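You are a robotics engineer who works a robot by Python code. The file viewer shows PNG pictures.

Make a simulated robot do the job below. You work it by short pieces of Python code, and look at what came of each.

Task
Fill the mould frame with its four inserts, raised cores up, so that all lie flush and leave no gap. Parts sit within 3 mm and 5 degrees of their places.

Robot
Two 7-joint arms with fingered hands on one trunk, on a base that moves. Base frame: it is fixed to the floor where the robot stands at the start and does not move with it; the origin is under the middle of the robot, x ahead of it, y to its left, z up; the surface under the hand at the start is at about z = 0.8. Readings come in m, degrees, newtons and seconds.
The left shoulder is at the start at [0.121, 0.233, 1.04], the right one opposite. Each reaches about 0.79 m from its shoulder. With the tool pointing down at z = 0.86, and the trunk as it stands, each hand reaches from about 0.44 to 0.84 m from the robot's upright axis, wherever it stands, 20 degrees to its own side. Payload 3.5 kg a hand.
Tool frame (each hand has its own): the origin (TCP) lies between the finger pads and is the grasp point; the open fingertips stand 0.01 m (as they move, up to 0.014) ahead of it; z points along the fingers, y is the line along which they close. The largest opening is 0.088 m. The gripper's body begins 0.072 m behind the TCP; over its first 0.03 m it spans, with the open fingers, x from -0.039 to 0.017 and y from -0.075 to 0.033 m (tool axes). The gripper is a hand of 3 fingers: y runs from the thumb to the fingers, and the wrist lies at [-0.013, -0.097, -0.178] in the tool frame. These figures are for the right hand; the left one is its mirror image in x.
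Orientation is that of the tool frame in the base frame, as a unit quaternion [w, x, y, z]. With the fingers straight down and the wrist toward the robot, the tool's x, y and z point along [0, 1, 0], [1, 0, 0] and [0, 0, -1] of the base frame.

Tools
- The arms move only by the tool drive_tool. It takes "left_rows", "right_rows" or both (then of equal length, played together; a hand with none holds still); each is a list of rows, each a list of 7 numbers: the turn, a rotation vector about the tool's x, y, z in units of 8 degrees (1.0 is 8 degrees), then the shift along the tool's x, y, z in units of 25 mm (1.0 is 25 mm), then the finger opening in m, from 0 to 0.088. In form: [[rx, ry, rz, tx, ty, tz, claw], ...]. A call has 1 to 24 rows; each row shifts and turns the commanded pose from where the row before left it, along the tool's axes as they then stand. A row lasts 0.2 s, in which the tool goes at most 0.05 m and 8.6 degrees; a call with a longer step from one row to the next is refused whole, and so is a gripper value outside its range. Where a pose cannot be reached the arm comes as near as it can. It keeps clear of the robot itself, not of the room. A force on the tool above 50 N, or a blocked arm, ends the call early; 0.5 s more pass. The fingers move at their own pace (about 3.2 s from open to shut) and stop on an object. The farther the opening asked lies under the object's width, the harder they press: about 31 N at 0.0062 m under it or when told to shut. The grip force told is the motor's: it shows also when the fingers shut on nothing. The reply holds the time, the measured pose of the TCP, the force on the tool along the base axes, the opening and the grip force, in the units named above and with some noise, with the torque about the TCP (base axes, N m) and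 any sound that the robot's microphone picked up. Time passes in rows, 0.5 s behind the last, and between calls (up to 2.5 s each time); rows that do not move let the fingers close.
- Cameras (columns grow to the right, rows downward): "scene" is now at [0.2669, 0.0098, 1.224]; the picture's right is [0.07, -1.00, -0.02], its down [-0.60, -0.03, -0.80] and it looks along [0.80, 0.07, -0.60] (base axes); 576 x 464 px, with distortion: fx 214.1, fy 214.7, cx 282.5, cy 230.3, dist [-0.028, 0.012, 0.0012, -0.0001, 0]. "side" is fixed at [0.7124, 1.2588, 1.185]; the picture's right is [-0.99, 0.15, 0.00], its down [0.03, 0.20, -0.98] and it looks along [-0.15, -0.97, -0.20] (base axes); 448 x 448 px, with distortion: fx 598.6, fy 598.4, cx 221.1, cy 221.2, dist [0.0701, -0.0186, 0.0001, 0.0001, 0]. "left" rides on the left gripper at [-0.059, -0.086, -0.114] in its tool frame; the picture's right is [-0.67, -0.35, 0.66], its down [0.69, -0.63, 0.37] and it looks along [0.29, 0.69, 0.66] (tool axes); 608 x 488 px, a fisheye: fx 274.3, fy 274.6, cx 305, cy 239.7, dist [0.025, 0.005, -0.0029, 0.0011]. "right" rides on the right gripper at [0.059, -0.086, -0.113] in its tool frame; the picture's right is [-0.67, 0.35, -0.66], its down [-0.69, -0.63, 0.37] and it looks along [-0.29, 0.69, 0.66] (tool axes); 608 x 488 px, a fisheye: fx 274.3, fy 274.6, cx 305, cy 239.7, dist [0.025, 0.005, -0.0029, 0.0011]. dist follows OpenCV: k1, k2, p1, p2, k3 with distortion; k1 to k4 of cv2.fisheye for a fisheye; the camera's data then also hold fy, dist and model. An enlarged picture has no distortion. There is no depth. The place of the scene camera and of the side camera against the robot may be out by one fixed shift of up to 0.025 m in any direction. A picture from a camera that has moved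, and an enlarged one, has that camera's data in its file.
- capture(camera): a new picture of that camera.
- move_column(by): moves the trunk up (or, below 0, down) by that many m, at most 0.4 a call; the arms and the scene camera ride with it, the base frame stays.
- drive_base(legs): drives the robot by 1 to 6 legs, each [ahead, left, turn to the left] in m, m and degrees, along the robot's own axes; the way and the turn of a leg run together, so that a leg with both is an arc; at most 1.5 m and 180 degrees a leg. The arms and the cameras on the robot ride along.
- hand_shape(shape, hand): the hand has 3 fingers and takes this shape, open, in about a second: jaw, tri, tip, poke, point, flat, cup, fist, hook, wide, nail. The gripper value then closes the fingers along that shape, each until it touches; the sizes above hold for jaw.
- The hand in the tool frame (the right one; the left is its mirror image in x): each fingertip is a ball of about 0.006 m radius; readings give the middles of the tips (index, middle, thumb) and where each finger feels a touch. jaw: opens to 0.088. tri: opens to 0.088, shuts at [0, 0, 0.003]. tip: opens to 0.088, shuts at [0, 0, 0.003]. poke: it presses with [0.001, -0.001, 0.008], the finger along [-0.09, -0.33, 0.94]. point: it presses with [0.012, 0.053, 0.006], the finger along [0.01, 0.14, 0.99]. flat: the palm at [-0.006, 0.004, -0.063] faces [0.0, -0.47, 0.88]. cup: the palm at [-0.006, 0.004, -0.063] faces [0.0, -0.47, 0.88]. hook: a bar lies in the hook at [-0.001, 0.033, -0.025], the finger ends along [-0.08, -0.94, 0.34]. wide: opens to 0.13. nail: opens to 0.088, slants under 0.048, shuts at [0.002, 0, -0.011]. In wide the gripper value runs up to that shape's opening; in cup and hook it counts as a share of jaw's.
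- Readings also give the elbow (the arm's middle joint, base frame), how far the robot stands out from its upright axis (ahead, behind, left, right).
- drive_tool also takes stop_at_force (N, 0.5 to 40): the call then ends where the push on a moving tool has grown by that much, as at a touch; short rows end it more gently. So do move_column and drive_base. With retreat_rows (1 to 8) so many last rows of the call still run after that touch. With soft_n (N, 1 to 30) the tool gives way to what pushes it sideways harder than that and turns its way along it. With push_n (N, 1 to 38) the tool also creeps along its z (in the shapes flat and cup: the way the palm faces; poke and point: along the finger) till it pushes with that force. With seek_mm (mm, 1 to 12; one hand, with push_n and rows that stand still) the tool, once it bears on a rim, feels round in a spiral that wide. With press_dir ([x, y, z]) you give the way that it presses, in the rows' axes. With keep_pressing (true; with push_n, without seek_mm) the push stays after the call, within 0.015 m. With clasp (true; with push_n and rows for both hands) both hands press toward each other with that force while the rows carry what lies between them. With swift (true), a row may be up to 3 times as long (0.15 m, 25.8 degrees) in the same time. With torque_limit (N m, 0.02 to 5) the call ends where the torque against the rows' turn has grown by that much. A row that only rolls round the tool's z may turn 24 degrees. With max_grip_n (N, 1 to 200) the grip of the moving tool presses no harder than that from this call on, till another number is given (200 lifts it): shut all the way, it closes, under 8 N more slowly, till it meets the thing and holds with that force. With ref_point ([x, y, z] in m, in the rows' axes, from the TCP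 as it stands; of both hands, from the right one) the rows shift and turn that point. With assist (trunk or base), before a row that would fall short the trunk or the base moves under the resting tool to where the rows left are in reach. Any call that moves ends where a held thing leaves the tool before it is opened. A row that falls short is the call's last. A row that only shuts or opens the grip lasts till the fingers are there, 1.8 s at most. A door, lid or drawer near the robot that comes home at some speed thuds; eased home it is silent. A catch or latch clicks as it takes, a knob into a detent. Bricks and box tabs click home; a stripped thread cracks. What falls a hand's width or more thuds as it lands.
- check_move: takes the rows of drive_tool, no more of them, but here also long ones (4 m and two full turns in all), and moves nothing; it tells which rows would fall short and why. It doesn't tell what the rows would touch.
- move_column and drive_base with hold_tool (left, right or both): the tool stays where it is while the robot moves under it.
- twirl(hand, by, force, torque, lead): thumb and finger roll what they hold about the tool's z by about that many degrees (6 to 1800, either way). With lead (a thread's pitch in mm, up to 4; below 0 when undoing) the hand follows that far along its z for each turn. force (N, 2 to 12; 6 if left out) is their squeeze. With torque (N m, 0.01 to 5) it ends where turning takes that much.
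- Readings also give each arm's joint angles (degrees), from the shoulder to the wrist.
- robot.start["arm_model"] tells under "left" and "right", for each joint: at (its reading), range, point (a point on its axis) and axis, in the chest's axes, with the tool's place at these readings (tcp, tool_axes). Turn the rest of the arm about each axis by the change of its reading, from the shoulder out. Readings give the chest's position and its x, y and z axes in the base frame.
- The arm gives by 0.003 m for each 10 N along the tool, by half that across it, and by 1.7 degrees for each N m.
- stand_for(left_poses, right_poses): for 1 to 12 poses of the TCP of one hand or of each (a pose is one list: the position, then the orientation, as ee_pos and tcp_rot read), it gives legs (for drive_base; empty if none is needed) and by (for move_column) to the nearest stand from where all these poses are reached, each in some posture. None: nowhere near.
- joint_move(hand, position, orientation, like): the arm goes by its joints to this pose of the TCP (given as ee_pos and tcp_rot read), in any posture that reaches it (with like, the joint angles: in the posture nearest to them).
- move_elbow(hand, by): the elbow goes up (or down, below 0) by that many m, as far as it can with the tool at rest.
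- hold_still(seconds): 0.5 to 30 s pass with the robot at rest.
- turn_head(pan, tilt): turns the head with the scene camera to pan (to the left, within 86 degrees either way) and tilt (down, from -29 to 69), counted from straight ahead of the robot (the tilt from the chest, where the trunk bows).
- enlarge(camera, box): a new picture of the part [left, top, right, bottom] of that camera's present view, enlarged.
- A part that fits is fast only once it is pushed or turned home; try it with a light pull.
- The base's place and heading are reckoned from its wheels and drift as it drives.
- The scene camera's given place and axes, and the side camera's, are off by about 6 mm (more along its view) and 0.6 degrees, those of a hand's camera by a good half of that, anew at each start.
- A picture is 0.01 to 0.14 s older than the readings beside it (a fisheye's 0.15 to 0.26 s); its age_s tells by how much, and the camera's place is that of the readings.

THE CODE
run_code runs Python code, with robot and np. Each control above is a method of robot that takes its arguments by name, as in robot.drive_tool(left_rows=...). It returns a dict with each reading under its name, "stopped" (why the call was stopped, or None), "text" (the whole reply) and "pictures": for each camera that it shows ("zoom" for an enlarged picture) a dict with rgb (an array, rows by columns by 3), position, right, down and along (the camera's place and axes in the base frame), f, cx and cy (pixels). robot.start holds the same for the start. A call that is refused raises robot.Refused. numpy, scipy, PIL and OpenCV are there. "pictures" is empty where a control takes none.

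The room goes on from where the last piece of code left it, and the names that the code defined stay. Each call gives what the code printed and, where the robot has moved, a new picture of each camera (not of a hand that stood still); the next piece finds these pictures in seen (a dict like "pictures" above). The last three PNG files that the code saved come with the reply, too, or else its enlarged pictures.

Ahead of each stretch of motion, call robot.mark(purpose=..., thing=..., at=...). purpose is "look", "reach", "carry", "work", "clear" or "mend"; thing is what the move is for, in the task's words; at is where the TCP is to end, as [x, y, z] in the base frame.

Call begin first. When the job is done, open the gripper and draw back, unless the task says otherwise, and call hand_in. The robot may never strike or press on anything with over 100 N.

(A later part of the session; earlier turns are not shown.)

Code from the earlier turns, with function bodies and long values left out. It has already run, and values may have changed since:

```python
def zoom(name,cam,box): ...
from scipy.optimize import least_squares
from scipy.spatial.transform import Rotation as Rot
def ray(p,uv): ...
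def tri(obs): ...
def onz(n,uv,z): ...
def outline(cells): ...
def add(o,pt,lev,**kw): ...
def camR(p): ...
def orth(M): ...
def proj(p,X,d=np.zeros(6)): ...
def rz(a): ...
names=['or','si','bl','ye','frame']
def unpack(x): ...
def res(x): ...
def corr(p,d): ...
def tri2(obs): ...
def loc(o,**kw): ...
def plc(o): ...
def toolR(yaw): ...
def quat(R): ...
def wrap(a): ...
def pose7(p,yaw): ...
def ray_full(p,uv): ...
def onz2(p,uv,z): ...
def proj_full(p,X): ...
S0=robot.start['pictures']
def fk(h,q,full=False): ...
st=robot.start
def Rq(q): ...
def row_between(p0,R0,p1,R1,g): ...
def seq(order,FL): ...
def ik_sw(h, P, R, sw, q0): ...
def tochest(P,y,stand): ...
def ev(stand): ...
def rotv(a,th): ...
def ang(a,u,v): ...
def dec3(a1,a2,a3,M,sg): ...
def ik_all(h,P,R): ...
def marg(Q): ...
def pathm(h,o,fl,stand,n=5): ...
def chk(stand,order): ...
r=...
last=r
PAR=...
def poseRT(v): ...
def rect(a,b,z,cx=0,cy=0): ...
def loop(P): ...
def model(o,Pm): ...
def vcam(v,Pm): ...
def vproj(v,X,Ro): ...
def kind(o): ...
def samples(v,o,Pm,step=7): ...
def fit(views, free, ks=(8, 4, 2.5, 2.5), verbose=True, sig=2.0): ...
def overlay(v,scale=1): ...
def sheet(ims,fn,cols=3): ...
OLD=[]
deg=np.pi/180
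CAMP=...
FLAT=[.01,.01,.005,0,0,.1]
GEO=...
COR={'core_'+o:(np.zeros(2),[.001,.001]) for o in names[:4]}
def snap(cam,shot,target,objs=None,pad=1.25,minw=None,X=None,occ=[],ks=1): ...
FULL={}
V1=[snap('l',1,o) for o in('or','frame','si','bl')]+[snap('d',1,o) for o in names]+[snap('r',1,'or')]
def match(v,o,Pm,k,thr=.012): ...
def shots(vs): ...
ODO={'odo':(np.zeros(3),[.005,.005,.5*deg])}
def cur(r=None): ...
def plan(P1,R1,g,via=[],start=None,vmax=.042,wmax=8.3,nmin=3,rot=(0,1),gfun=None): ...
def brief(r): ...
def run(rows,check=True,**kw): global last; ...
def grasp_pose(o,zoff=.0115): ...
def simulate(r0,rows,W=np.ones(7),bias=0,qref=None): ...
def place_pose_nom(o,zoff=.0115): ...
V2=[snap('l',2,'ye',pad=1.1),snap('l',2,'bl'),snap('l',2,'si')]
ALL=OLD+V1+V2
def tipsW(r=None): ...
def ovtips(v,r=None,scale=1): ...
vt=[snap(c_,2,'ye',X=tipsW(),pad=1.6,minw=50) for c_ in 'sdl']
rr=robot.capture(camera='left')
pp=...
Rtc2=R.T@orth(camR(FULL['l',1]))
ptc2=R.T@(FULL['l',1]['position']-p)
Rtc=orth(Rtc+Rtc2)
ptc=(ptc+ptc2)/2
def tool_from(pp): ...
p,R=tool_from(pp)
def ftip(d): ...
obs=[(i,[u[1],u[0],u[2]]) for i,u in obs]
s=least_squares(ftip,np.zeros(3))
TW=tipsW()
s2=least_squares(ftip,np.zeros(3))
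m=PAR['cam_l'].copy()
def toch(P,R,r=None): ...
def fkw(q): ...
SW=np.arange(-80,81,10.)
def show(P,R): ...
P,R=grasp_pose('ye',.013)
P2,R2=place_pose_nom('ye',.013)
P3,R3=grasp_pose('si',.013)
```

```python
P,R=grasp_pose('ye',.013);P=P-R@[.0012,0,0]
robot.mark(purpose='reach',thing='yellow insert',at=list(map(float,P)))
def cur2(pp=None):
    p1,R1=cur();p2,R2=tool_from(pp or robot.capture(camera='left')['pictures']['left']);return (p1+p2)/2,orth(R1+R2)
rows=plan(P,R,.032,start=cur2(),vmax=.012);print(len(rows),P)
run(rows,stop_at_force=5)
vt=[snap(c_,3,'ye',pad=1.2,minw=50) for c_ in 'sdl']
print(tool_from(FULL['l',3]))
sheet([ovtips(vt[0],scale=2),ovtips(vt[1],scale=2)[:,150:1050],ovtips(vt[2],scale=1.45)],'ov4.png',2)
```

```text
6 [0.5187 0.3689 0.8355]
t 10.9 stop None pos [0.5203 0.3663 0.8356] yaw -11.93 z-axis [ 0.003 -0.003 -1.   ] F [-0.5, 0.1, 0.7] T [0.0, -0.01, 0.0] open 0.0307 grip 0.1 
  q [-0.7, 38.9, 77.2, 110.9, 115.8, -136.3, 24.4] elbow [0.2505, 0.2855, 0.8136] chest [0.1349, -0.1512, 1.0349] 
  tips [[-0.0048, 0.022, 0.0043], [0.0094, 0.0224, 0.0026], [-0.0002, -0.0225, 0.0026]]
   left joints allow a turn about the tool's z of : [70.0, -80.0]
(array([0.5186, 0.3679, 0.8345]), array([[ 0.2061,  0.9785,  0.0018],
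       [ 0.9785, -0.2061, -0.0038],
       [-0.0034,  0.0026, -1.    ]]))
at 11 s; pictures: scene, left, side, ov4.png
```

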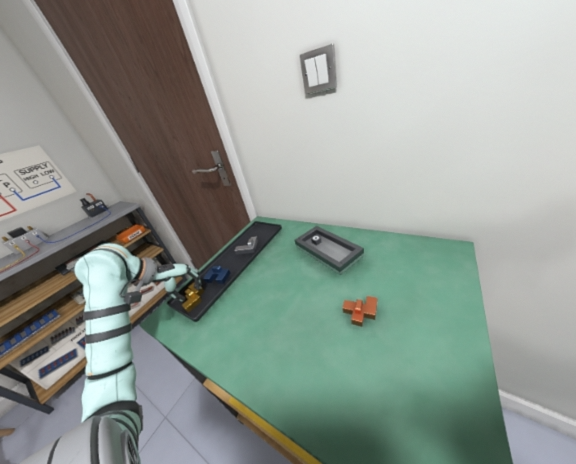

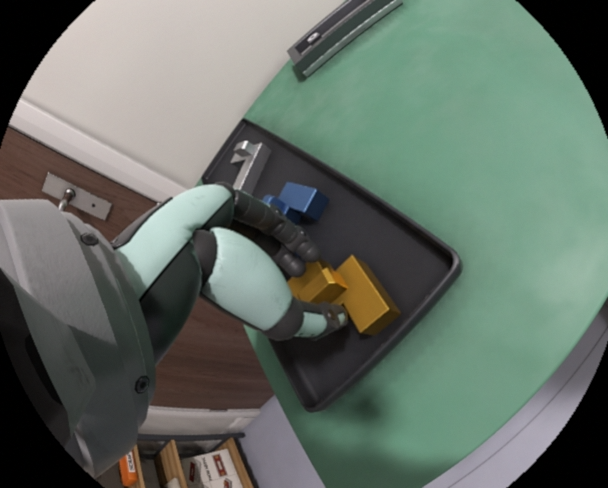

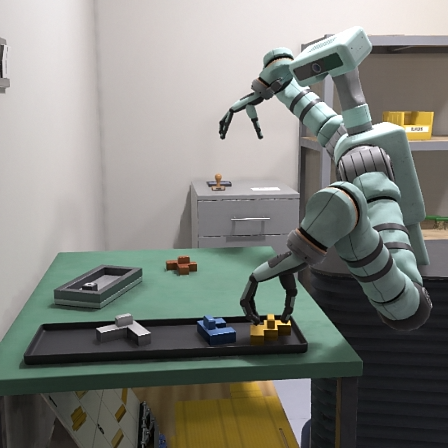

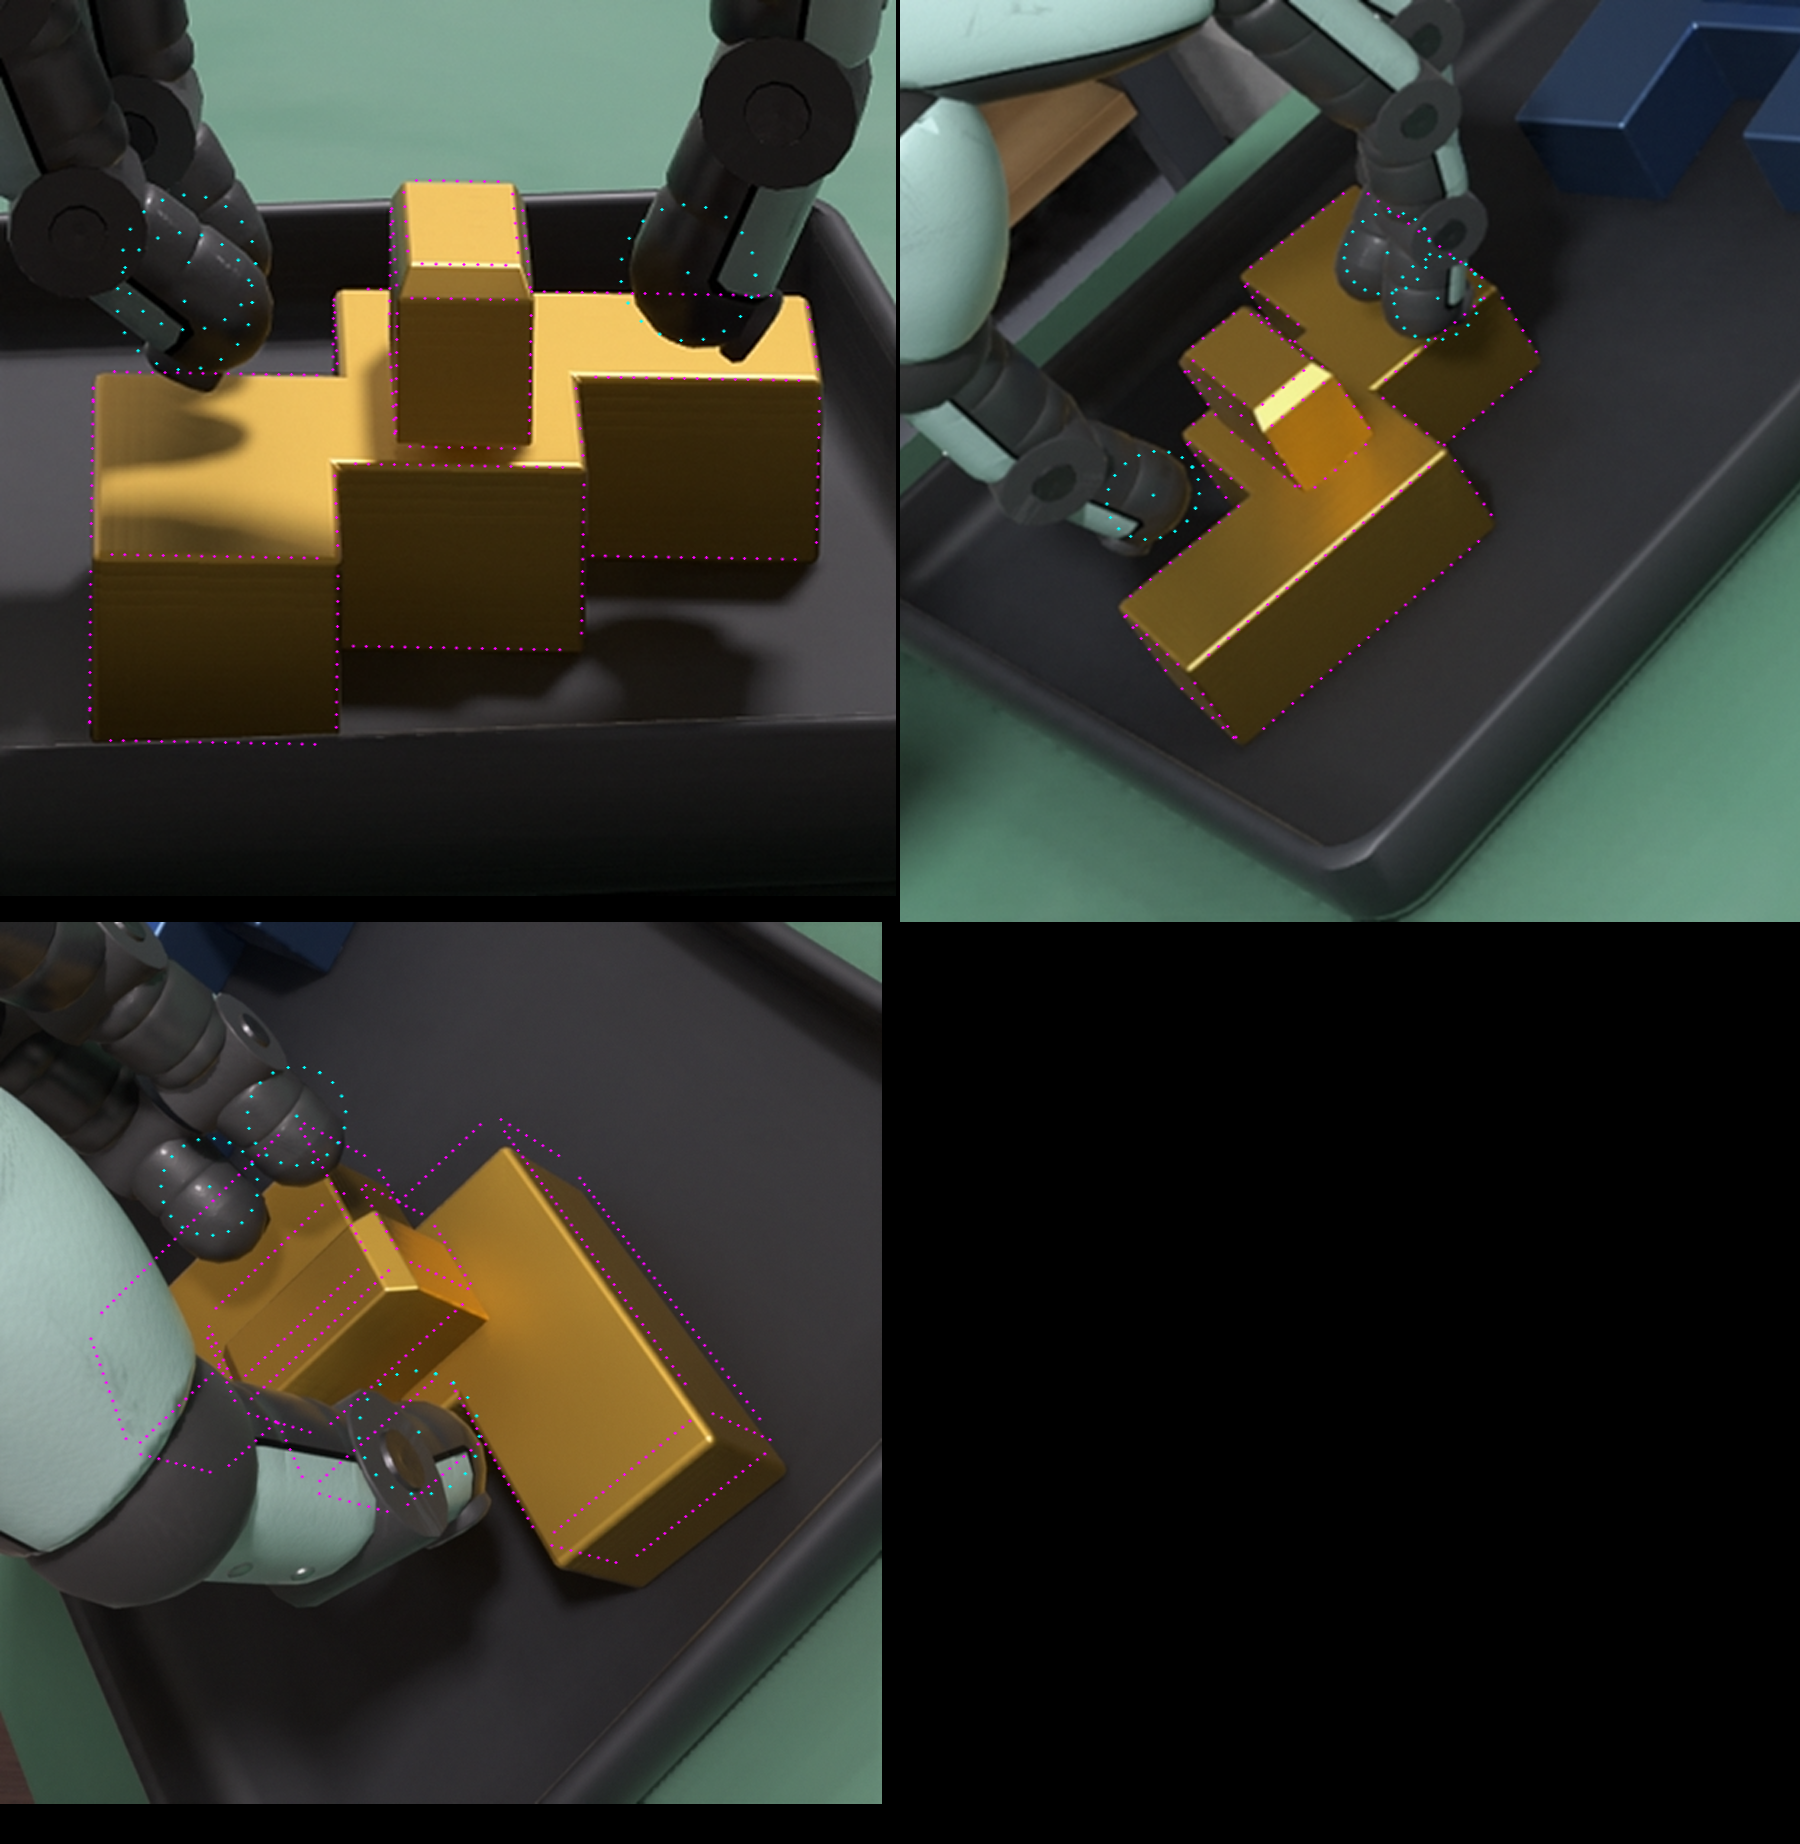

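```python
print(tool_from(seen['left'])[0],tool_from(vt[2]['p'])[0])
vt=[snap(c_,4,'ye',pad=1.2,minw=50) for c_ in 'sdl']
print(tool_from(FULL['l',4]),tool_from(vt[2]['p'])[0])
V4=[vt[2],snap('l',4,'bl'),snap('l',4,'si')]
fit(V4,{'sh_l4':(np.zeros(6),[.002]*3+[.3*deg]*3)},ks=(35,8,4,2.5))
def tool_vis(v):
    R,o=vcam(v,PAR);d=PAR['cam_l'];R0=R@Rot.from_rotvec(d[3:]).as_matrix().T;o0=o-R0@d[:3];Rt=R0@Rtc.T;return o0-Rt@ptc,Rt
print(tool_vis(vt[2]))
sheet([ovtips(vt[0],scale=2),ovtips(vt[1],scale=2)[:,150:1050],ovtips(vt[2],scale=1.45),overlay(V4[2],1.45)],'ov4.png',2)
```

```text
[0.5186 0.3679 0.8345] [0.5186 0.3679 0.8345]
(array([0.5186, 0.3679, 0.8345]), array([[ 0.2061,  0.9785,  0.0018],
       [ 0.9785, -0.2061, -0.0038],
       [-0.0034,  0.0026, -1.    ]])) [0.5186 0.3679 0.8345]
l4_ye/ye:321,0.57 l4_bl/bl:249,0.45 l4_si/si:340,0.49
sh_l4 [-2.43 -3.42 -2.81  0.12  0.09 -0.03] +- [0.15 0.14 0.13 0.04 0.04 0.05]
(array([0.5194, 0.3659, 0.8391]), array([[ 0.2076,  0.9782,  0.0018],
       [ 0.9782, -0.2076, -0.0059],
       [-0.0054,  0.003 , -1.    ]]))
at 11 s; pictures: ov4.png
```

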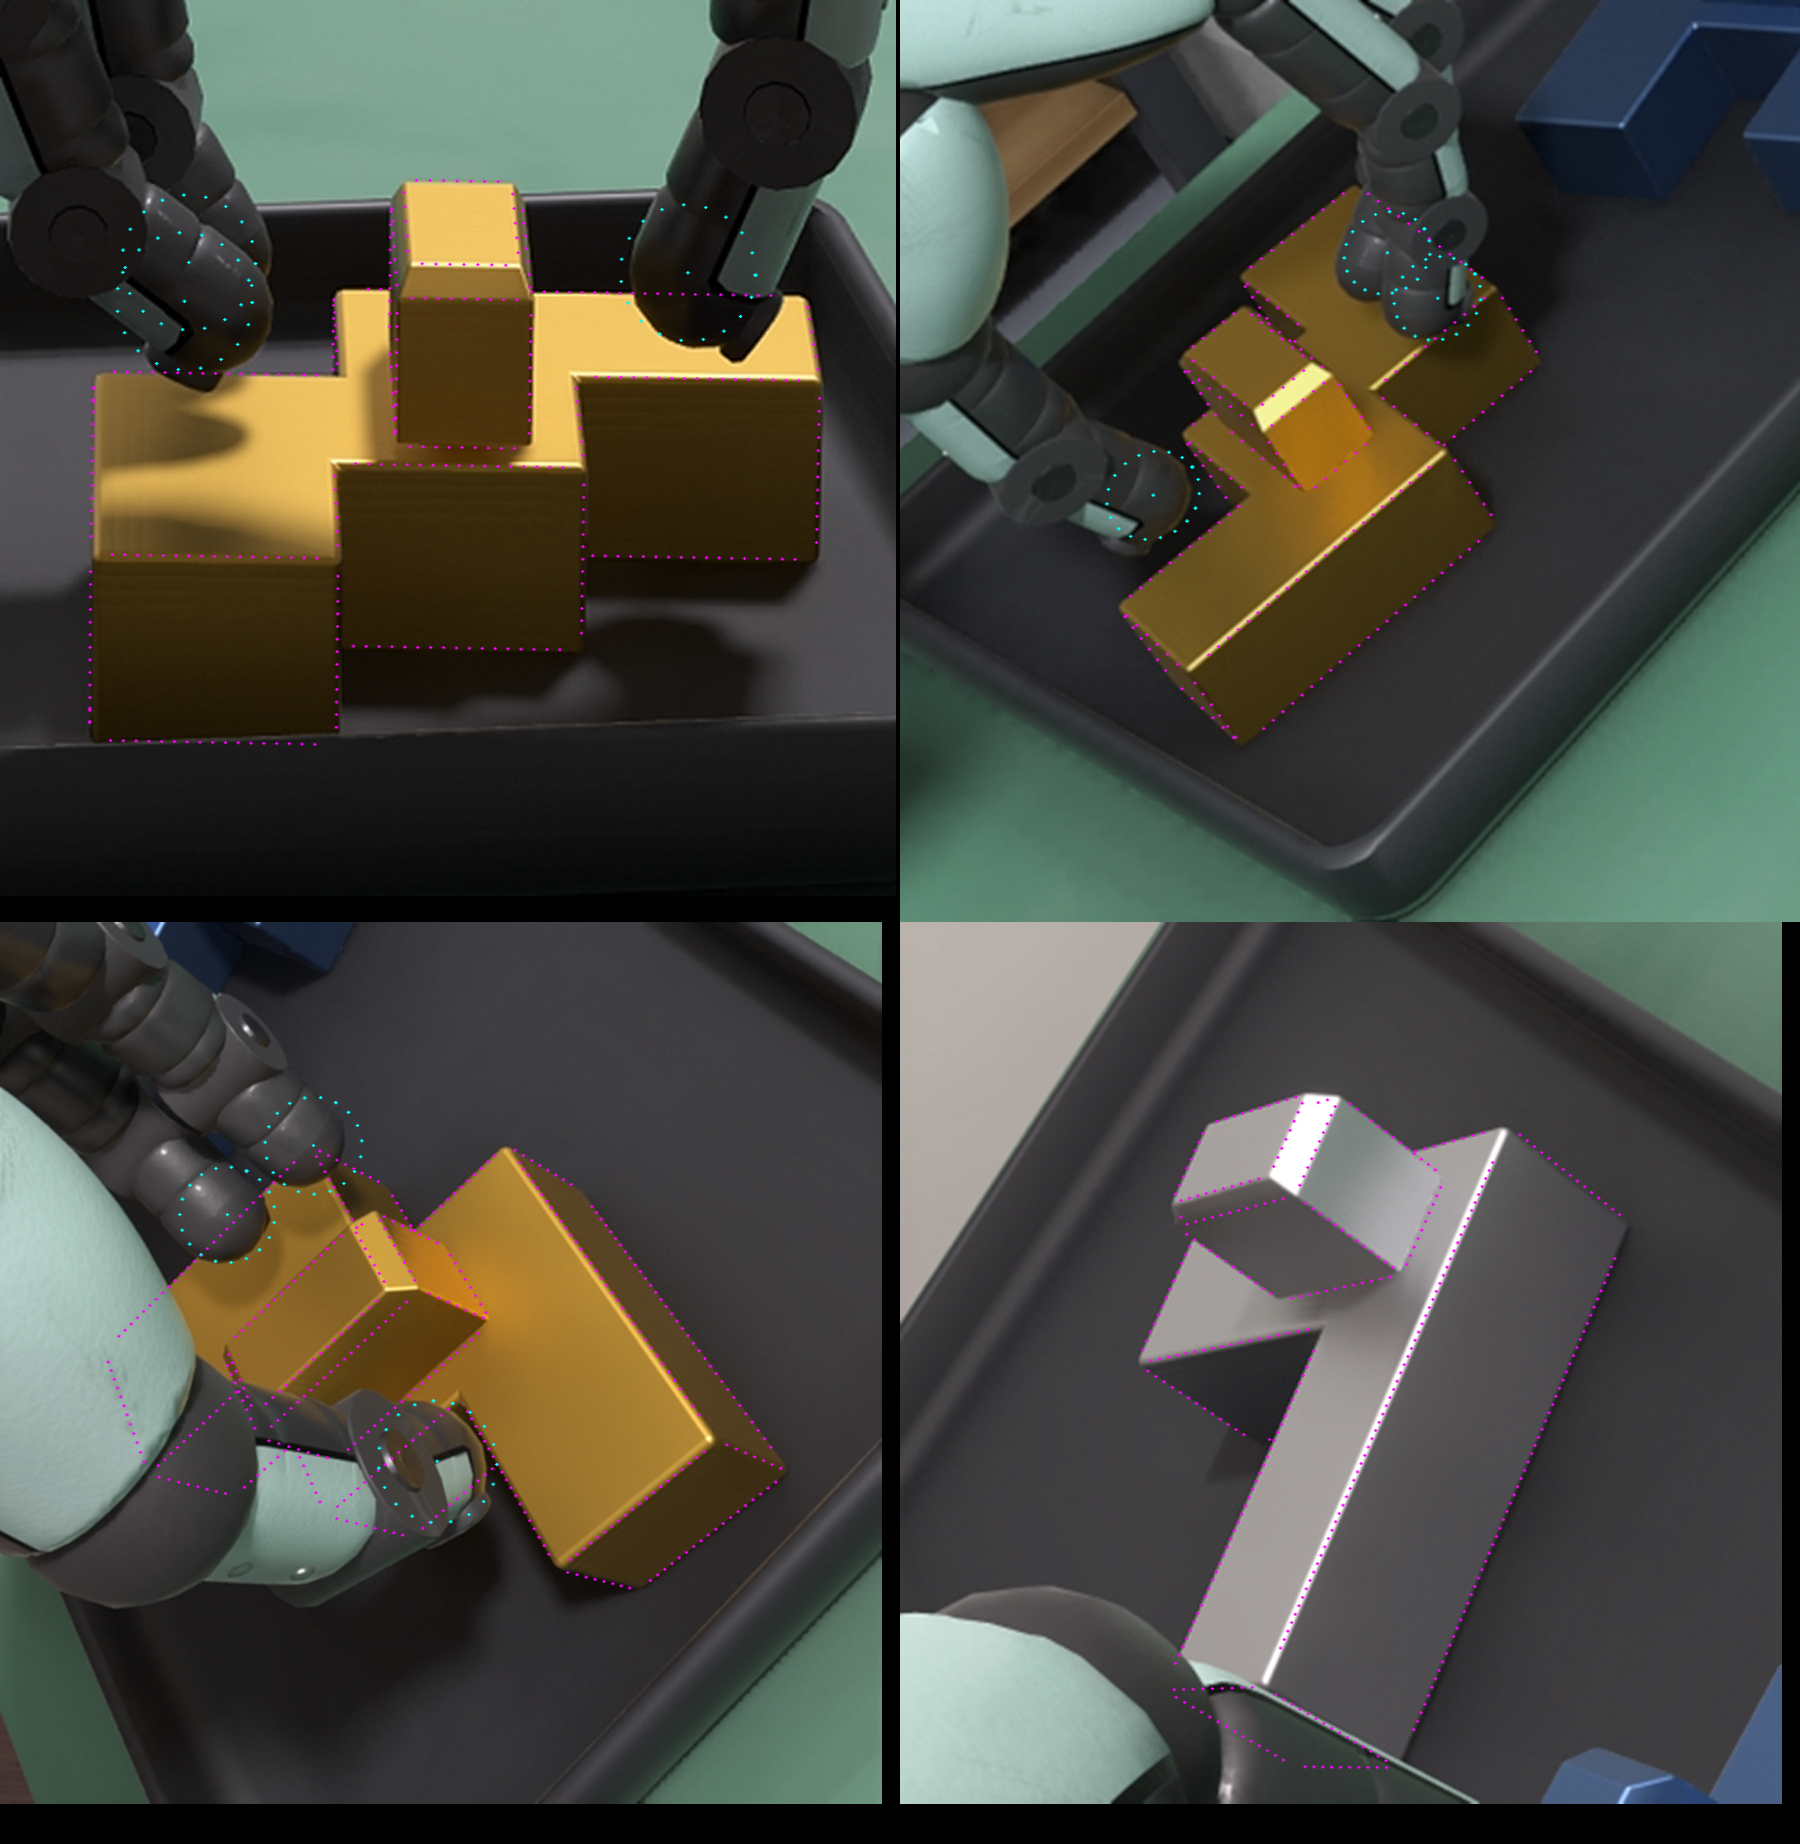

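```python
run([[0,0,0,0,0,0,0]]*2,check=False,max_grip_n=20)
vt=[snap(c_,5,'ye',pad=1.2,minw=50) for c_ in 'sdl']
print(tool_from(FULL['l',5]))
V5=[snap('l',5,'bl'),snap('l',5,'si'),snap('l',5,'frame')]
sheet([ovtips(vt[0],scale=2),ovtips(vt[1],scale=2)[:,150:1050],ovtips(vt[2],scale=1.45),overlay(V5[1],1.45)],'ov4.png',2)
```

```text
t 12.5 stop None pos [0.5202 0.3664 0.8355] yaw -11.93 z-axis [ 0.004 -0.002 -1.   ] F [0.4, 1.3, 0.4] T [-0.02, 0.0, 0.03] open 0.0056 grip 19.8 
  q [-0.7, 38.8, 77.3, 111.0, 115.8, -136.3, 24.4] elbow [0.2516, 0.2816, 0.8172] chest [0.135, -0.1511, 1.0349] 
  tips [[-0.0038, 0.0076, 0.0029], [0.0102, 0.0073, 0.0023], [0.0004, -0.0111, 0.0022]]
   left_mean force : [0.55, -0.16, 0.17]
   left_touch : [[-0.0034, 0.0049, 0.0032], [0.0095, 0.0042, 0.003], [0.0014, -0.0072, 0.0023]]
   right_mean force : [-0.04, 0.18, -0.19]
   left joints allow a turn about the tool's z of : [70.0, -80.0]
(array([0.5185, 0.3681, 0.8343]), array([[ 0.2063,  0.9785,  0.002 ],
       [ 0.9785, -0.2063, -0.0035],
       [-0.003 ,  0.0026, -1.    ]]))
at 13 s; pictures: scene, left, side, ov4.png
```

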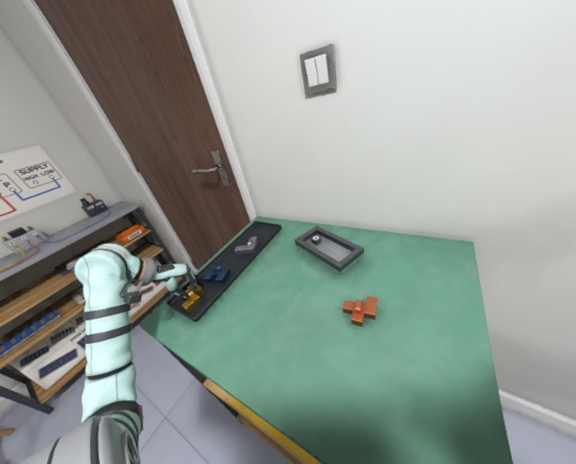

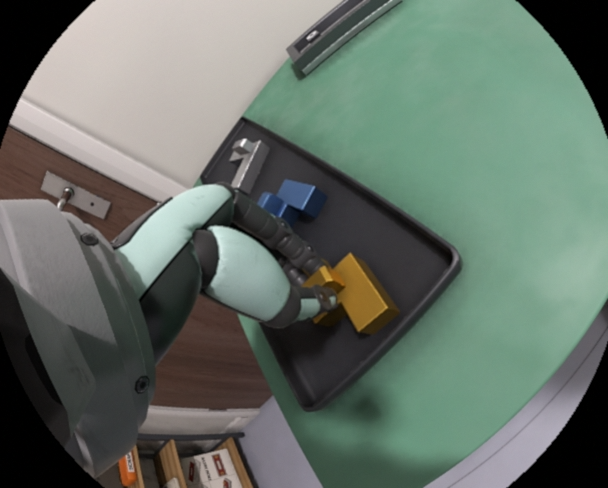

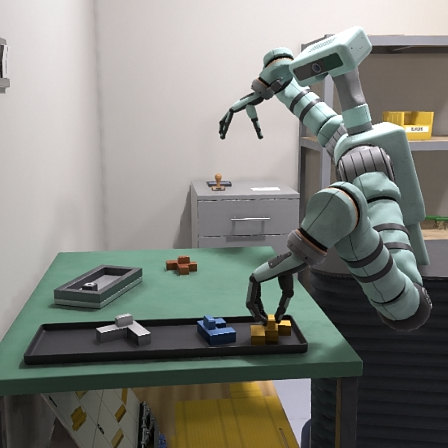

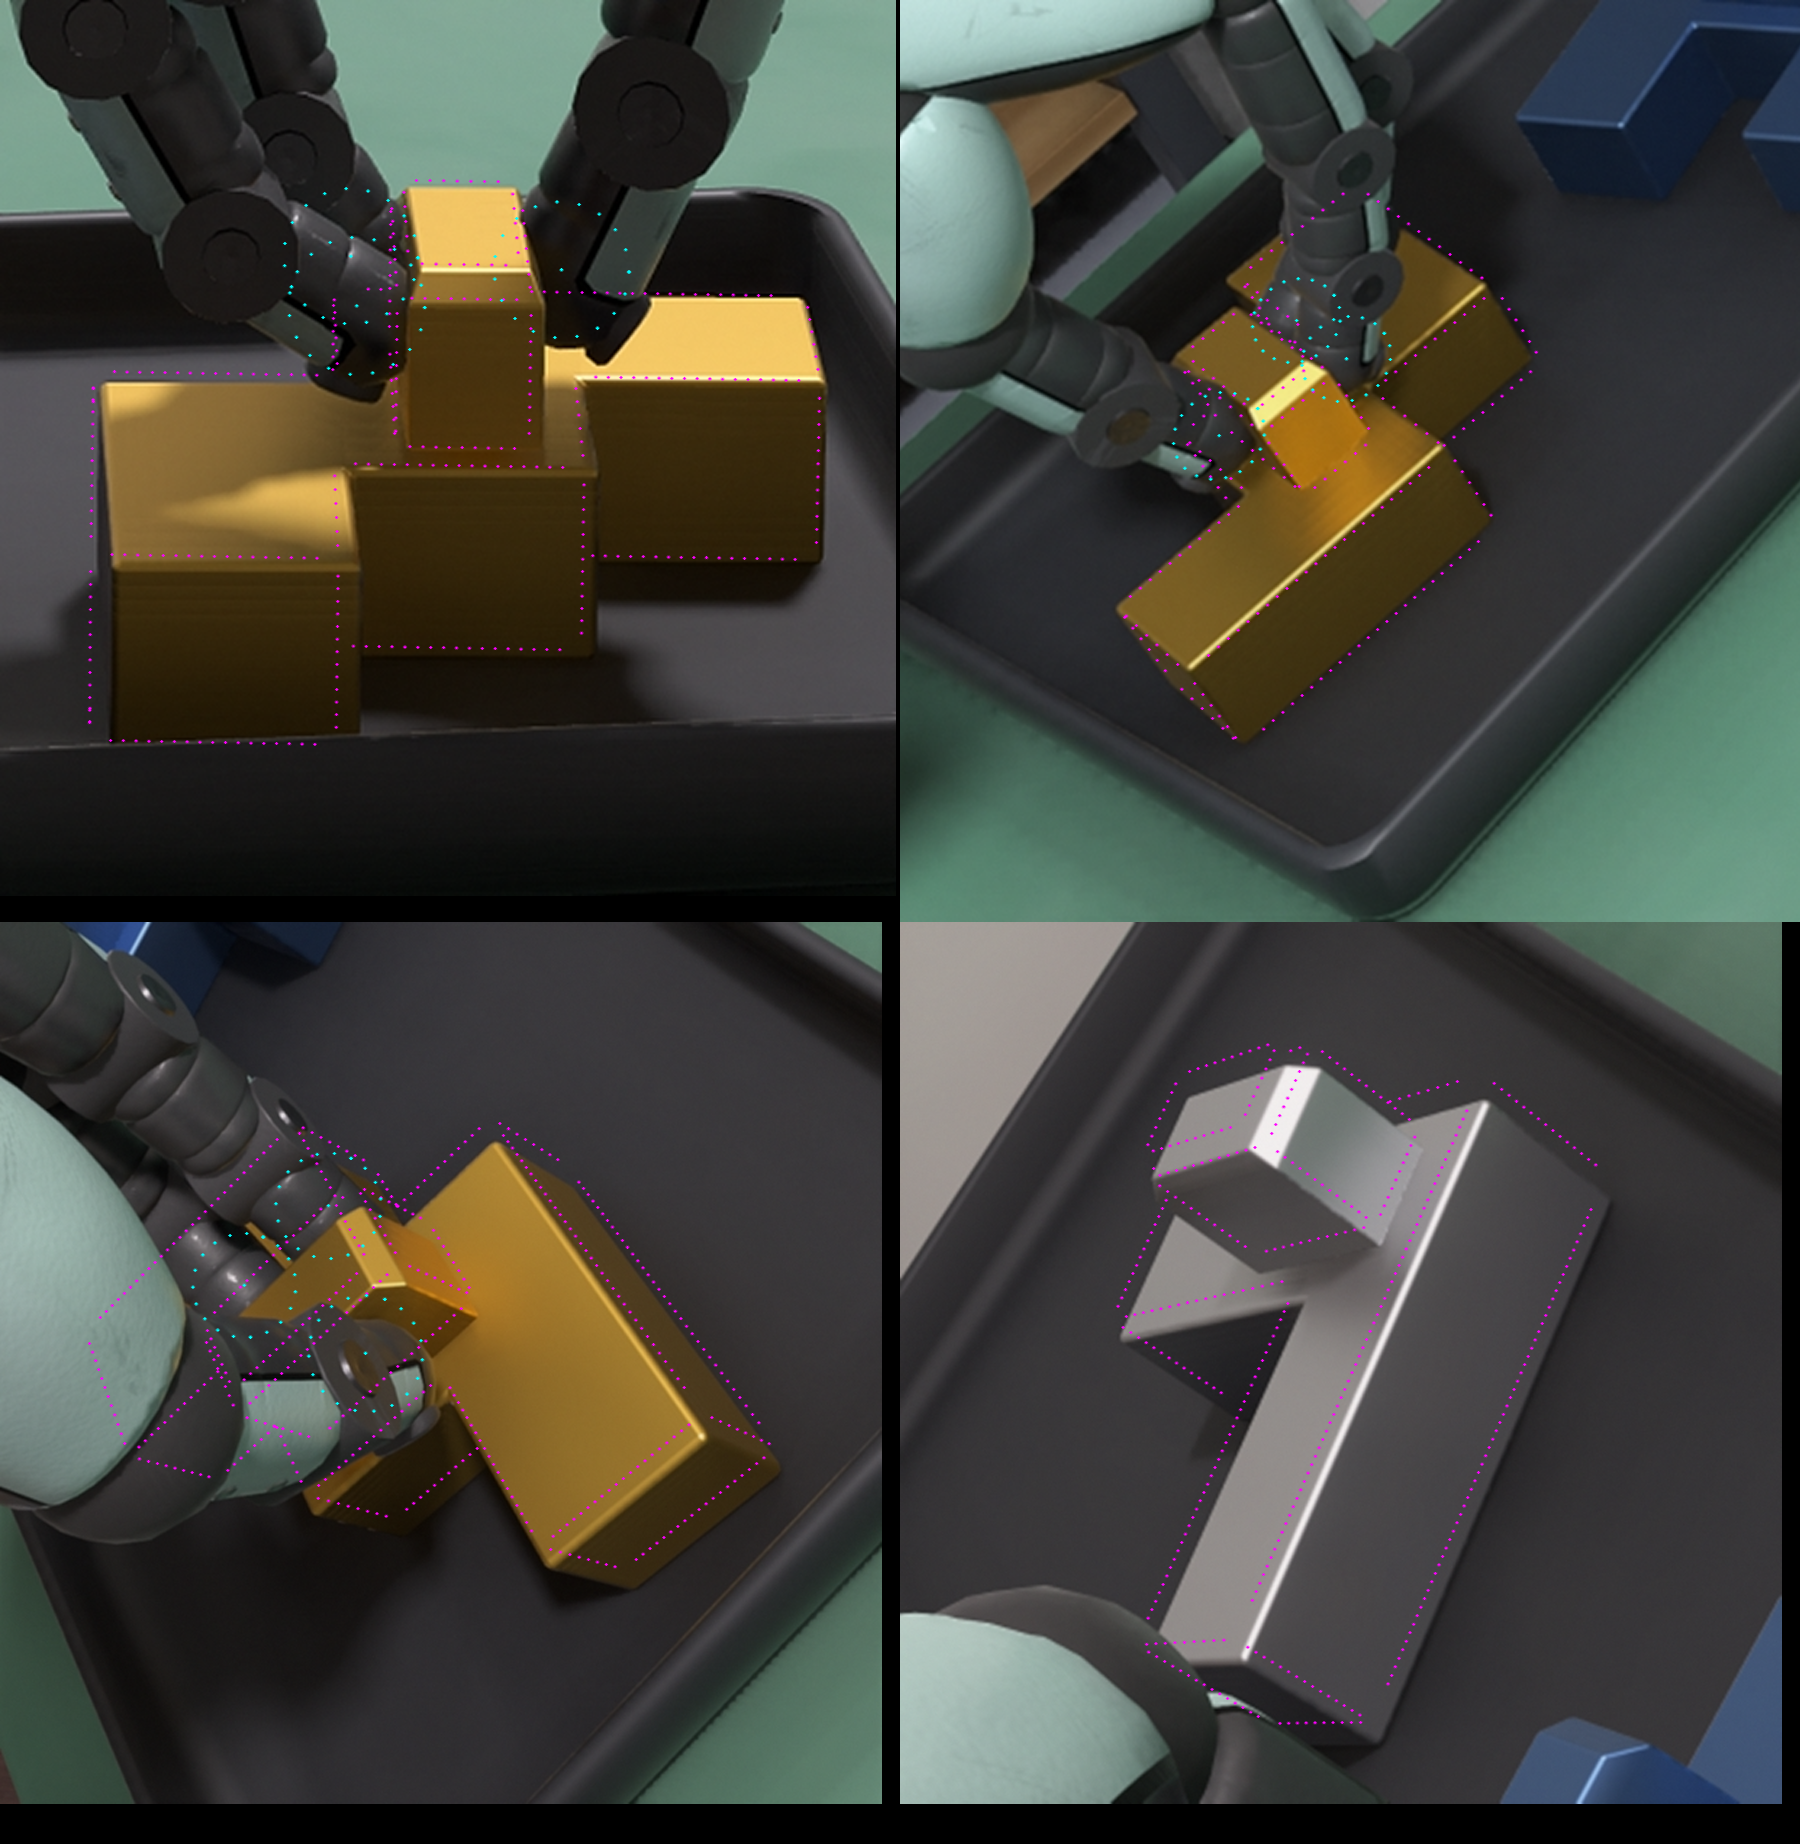

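```python
def shots(vs): return {v['shot']:(np.zeros(6),([.002]*3+[.3*deg]*3) if v['cam'] in'lr' else [.0007]*3+[.1*deg]*3) for v in vs if v['shot']!='none' and v['cam']!='s'}
PAR['ye@5']=PAR['ye'].copy();PAR['ye@5'][5]+=2*deg;PAR['ye@5'][0]-=.0005
for v in vt: v['objs']=['ye@5']
H5=vt
fit(V5,shots(V5),ks=(35,8,4),verbose=False)
fit(V5+H5,{**shots(V5),'ye@5':(None,[.003,.003,.001,.02,.02,.05])},ks=(8,4,3),verbose=False)
ALL=OLD+V1+V2+V4+V5+H5
fit(ALL,{**CAMP,**ODO,**{o:(None,FLAT) for o in names},**GEO,**COR,**shots(ALL),'ye@5':(None,[.003,.003,.001,.02,.02,.05])},ks=(3,2.5,2.5))
for v in(V1[0],V2[0],V4[0],V5[0]): print(tool_vis(v)[0],tool_from(v['p'])[0])
sheet([overlay(v) for v in V5+H5],'ov4.png',3)
```

```text
r_frame/frame:615,0.12 l_frame/frame:472,0.23 s_frame/frame:319,0.21 r_or/or:356,0.32 l_or/or:251,0.28 c_or/or:229,0.25 l_si/si:253,0.29 l_bl/bl:330,0.33 l_ye/ye:379,0.25 s_si/si:237,0.39 s_bl/bl:212,0.47 s_ye/ye:217,0.33 r_si/si:211,0.38 r_bl/bl:227,0.37 c_bl/bl:223,0.36 c_ye/ye:262,0.27 s_or/or:163,0.34 r_fa/frame:603,0.10 r_fb/frame:592,0.14 s_fa/frame:385,0.26 l1_or/or:423,0.41 l1_frame/frame:513,0.18 l1_si/si:257,0.29 l1_bl/bl:280,0.33 d1_or/or:302,0.36 d1_si/si:136,0.36 d1_bl/bl:173,0.52 d1_ye/ye:196,0.35 d1_frame/frame:423,0.11 r1_or/or:318,0.25 l2_ye/ye:379,0.46 l2_bl/bl:311,0.36 l2_si/si:336,0.54 l4_ye/ye:320,0.50 l4_bl/bl:248,0.39 l4_si/si:339,0.44 l5_bl/bl:241,0.42 l5_si/si:348,0.45 l5_frame/frame:405,0.18 s5_ye/ye@5:319,0.39 d5_ye/ye@5:223,0.29 l5_ye/ye@5:262,1.03
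cam_l [-3.46  3.22 -3.38 -0.34  0.07  0.27] +- [0.57 0.57 0.56 0.12 0.07 0.11]
cam_r [ 0.89 -0.85 -1.09 -0.04 -0.37  0.03] +- [0.84 0.83 0.76 0.12 0.07 0.11]
cam_c [-1.74 -4.66 17.51 -0.19  0.42  0.3 ] +- [1.36 1.01 0.95 0.09 0.17 0.11]
cam_s [-17.81  11.23   0.54   0.3   -0.04   0.12] +- [3.31 0.78 2.39 0.03 0.17 0.05]
cam_d [ 5.   -5.69 20.97 -0.23  0.44  0.34] +- [1.5  1.15 1.34 0.1  0.16 0.13]
odo [ 1.77 -1.27 -0.19] +- [0.95 1.15 0.12]
or [625.29 -44.   800.81   0.     0.     3.58] +- [1.32 1.24 0.79 0.   0.   0.17]
si [739.56 323.93 804.46   0.     0.    23.11] +- [1.2  1.33 0.78 0.   0.   0.18]
bl [615.42 360.49 804.79   0.     0.    11.82] +- [1.13 1.14 0.77 0.   0.   0.18]
ye [515.03 355.96 804.96   0.     0.   -11.53] +- [1.08 1.05 0.77 0.   0.   0.18]
frame [797.85  83.47 800.52   0.     0.    64.32] +- [1.3  1.45 0.88 0.   0.   0.17]
geo [ 21.9    0.32  16.98  16.18  25.64  11.78   2.42 822.6 ] +- [0.04 0.01 0.04 0.05 0.07 0.04 0.05 3.13]
fgeo [183.17  95.43  29.07  11.43   0.19   1.03   0.32   1.61] +- [0.37 0.21 0.41 0.41 0.04 0.04 0.04 0.41]
core_or [-0.38 -0.05] +- [0.06 0.04]
core_si [ 0.27 -0.06] +- [0.08 0.04]
core_bl [ 0.34 -0.  ] +- [0.05 0.05]
core_ye [ 0.01 -0.32] +- [0.04 0.05]
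sh_l1 [ 0.35  0.85  1.15 -0.04 -0.01 -0.1 ] +- [0.87 0.97 0.86 0.09 0.06 0.08]
sh_d1 [-0.04 -0.12  0.11  0.    0.01  0.02] +- [0.64 0.64 0.64 0.08 0.08 0.09]
sh_r1 [-0.39 -0.3   0.63  0.07 -0.    0.17] +- [1.19 1.38 1.24 0.15 0.16 0.14]
sh_l2 [ 1.2   1.45  0.09  0.1   0.08 -0.15] +- [0.75 0.89 0.77 0.09 0.07 0.1 ]
sh_l4 [-1.82 -2.22 -2.89  0.11  0.04 -0.07] +- [0.75 0.9  0.79 0.09 0.07 0.1 ]
sh_l5 [-0.37 -0.88 -0.73  0.03  0.03 -0.08] +- [0.75 0.9  0.8  0.09 0.06 0.08]
sh_d5 [ 0.05  0.11 -0.06 -0.01  0.01 -0.01] +- [0.64 0.65 0.64 0.08 0.08 0.09]
ye@5 [514.92 356.85 804.59   0.56   0.07  -9.91] +- [1.08 1.05 0.77 0.12 0.1  0.19]
[0.5621 0.0157 1.1323] [0.5619 0.0151 1.1337]
[0.5153 0.3668 0.8744] [0.5165 0.3667 0.8759]
[0.5185 0.3665 0.8384] [0.5186 0.3679 0.8345]
[0.5185 0.3673 0.8353] [0.5185 0.3681 0.8343]
at 13 s; pictures: ov4.png
```

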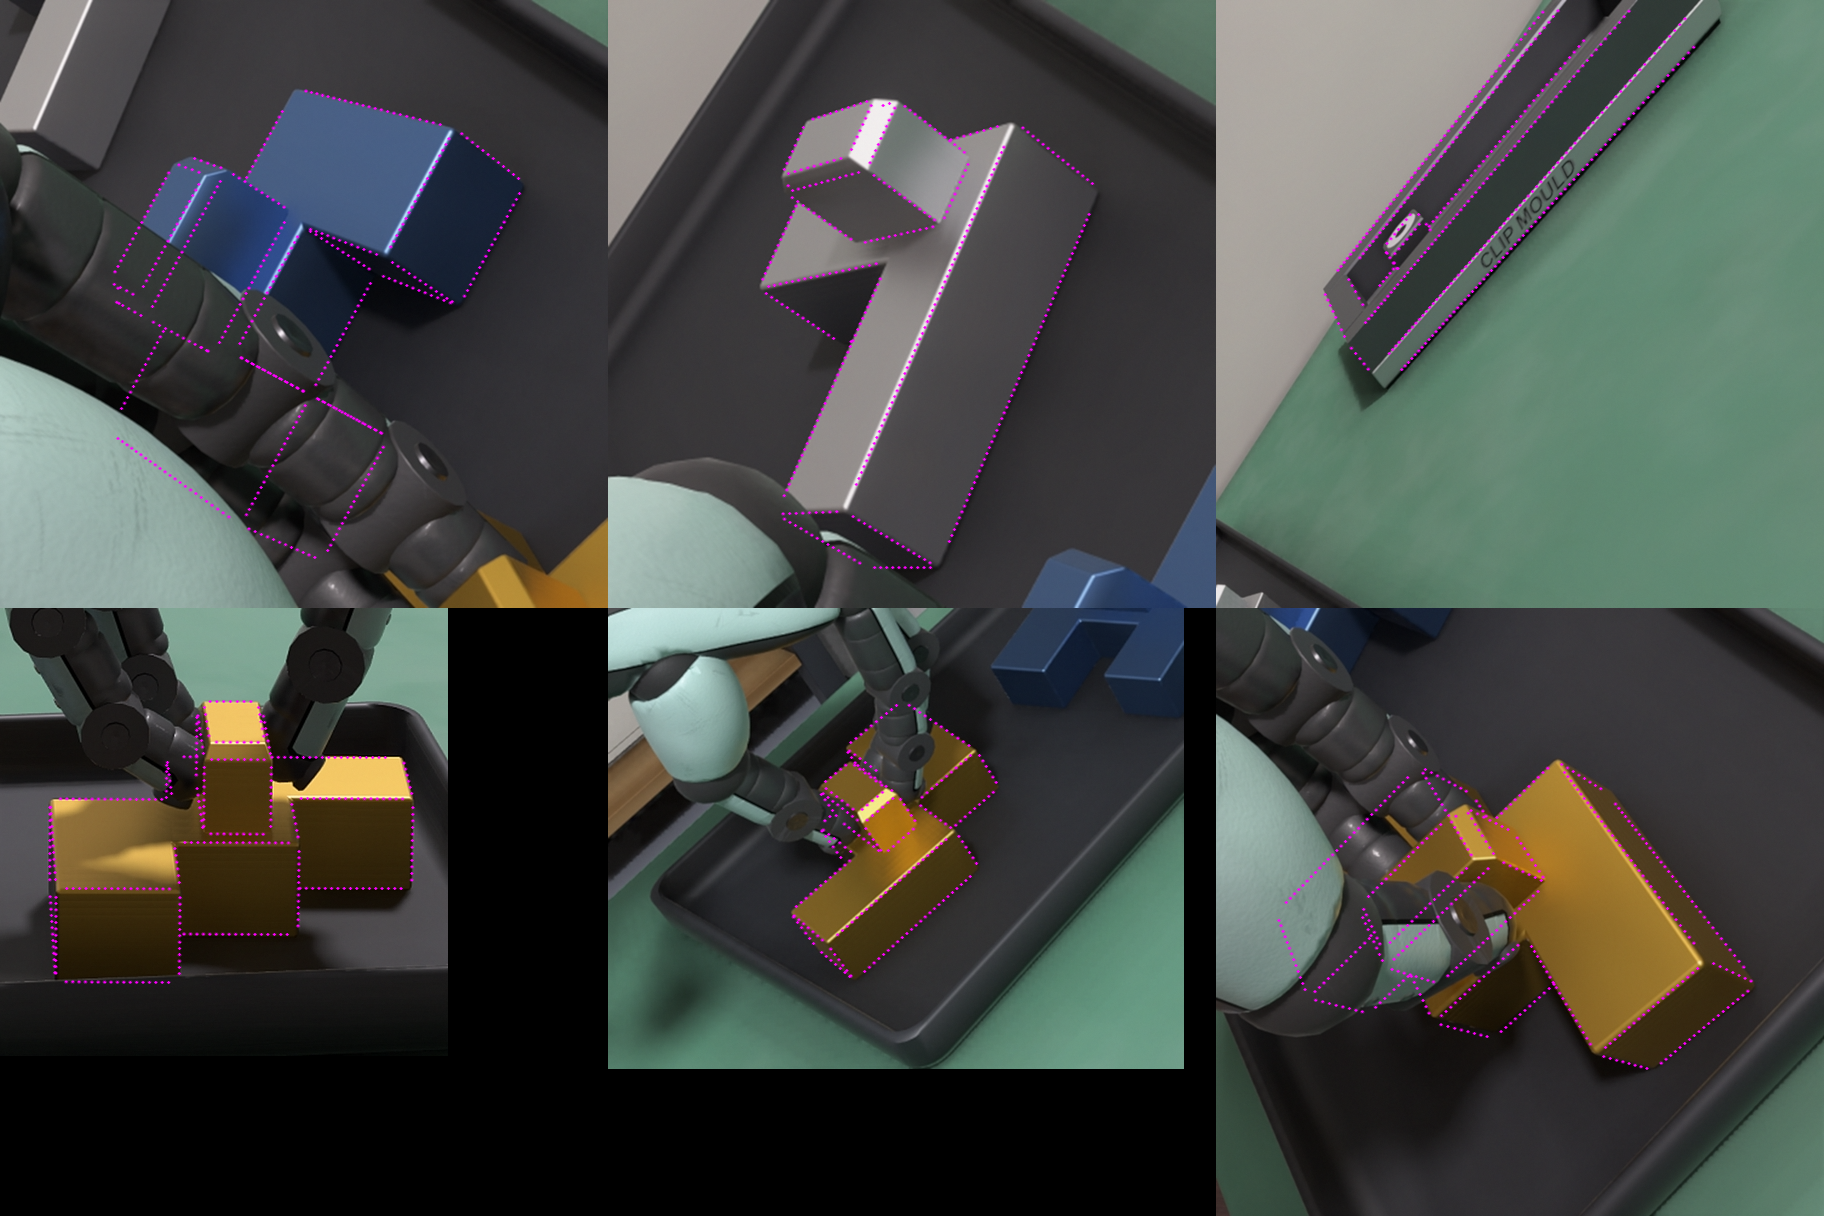

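```python
P2,R2=place_pose_nom('ye',.013)
robot.mark(purpose='carry',thing='yellow insert',at=list(map(float,P2)))
p,R=cur();run(plan(p+[0.012,-.015,.085],R,0,via=[p+[0,0,.05]],vmax=.025))
qa=np.array(last['left_joint angles'])
Qb=ik_all('left',*toch(P2+[0,0,.075],R2))[0,0]
for sw in(-20,0,10,20):
    qb=Qb[list(SW).index(sw)];print(sw,qb.round(0))
    for s_ in np.linspace(0,1,7):
        a,b,pts=fkw(qa+(qb-qa)*s_);print('   ',a.round(3),'tilt',np.degrees(np.arccos(min(1,-b[2,2]))).round(0),'elbow',pts[3].round(2))
```

```text
t 14.2 stop None pos [0.5313 0.3518 0.9214] yaw -11.77 z-axis [ 0.  0. -1.] F [0.3, 0.1, -3.9] T [-0.05, 0.03, 0.01] open 0.005 grip 20.1 
  q [-9.0, 53.5, 78.3, 110.9, 126.1, -133.2, 36.9] elbow [0.2533, 0.3336, 0.8858] chest [0.1353, -0.1506, 1.0349] 
  tips [[-0.006, 0.0082, 0.0044], [0.0094, 0.0087, 0.003], [0.0004, -0.0111, 0.0022]]
   left_touch : [[-0.0064, 0.0052, 0.002], [0.0089, 0.0049, 0.0033], [0.0005, -0.0077, 0.0022]]
   left joints allow a turn about the tool's z of : [50.0, -110.0]
-20 [ 51.  78. -13.  85. 101. -85.  30.]
    [0.528 0.352 0.924] tilt 0.0 elbow [0.25 0.33 0.89]
    [0.597 0.292 0.91 ] tilt 6.0 elbow [0.3  0.33 0.89]
    [0.652 0.232 0.903] tilt 9.0 elbow [0.35 0.32 0.9 ]
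    [0.697 0.177 0.9  ] tilt 10.0 elbow [0.39 0.31 0.91]
    [0.734 0.135 0.899] tilt 8.0 elbow [0.43 0.29 0.94]
    [0.767 0.11  0.9  ] tilt 5.0 elbow [0.45 0.28 0.96]
    [0.798 0.105 0.903] tilt 0.0 elbow [0.47 0.27 0.99]
0 [ 67.  90. -43.  85. 109. -68.  26.]
    [0.528 0.352 0.924] tilt 0.0 elbow [0.25 0.33 0.89]
    [0.611 0.261 0.913] tilt 8.0 elbow [0.32 0.33 0.89]
    [0.668 0.175 0.911] tilt 11.0 elbow [0.38 0.31 0.91]
    [0.706 0.108 0.909] tilt 11.0 elbow [0.42 0.3  0.94]
    [0.738 0.071 0.905] tilt 9.0 elbow [0.45 0.29 0.98]
    [0.769 0.069 0.903] tilt 5.0 elbow [0.46 0.28 1.02]
    [0.802 0.102 0.906] tilt 0.0 elbow [0.46 0.28 1.06]
10 [ 88.  94. -70.  85. 114. -60.  23.]
    [0.528 0.352 0.924] tilt 0.0 elbow [0.25 0.33 0.89]
    [0.623 0.233 0.912] tilt 9.0 elbow [0.33 0.32 0.89]
    [0.676 0.124 0.913] tilt 13.0 elbow [0.4  0.3  0.92]
    [0.707 0.049 0.912] tilt 12.0 elbow [0.45 0.28 0.96]
    [0.736 0.019 0.908] tilt 10.0 elbow [0.47 0.27 1.01]
    [0.77  0.037 0.906] tilt 5.0 elbow [0.48 0.27 1.06]
    [0.804 0.099 0.912] tilt 0.0 elbow [0.46 0.27 1.09]
20 [ 116.   94. -106.   85.  120.  -52.   18.]
    [0.528 0.352 0.924] tilt 0.0 elbow [0.25 0.33 0.89]
    [0.634 0.197 0.909] tilt 11.0 elbow [0.35 0.31 0.89]
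    [0.679 0.061 0.915] tilt 14.0 elbow [0.43 0.28 0.92]
    [ 0.698 -0.022  0.914] tilt 13.0 elbow [0.48 0.26 0.98]
    [ 0.726 -0.039  0.909] tilt 10.0 elbow [0.5  0.25 1.04]
    [0.767 0.005 0.911] tilt 6.0 elbow [0.49 0.25 1.1 ]
    [0.804 0.096 0.922] tilt 0.0 elbow [0.46 0.26 1.13]
at 14 s; pictures: scene, left, side
```

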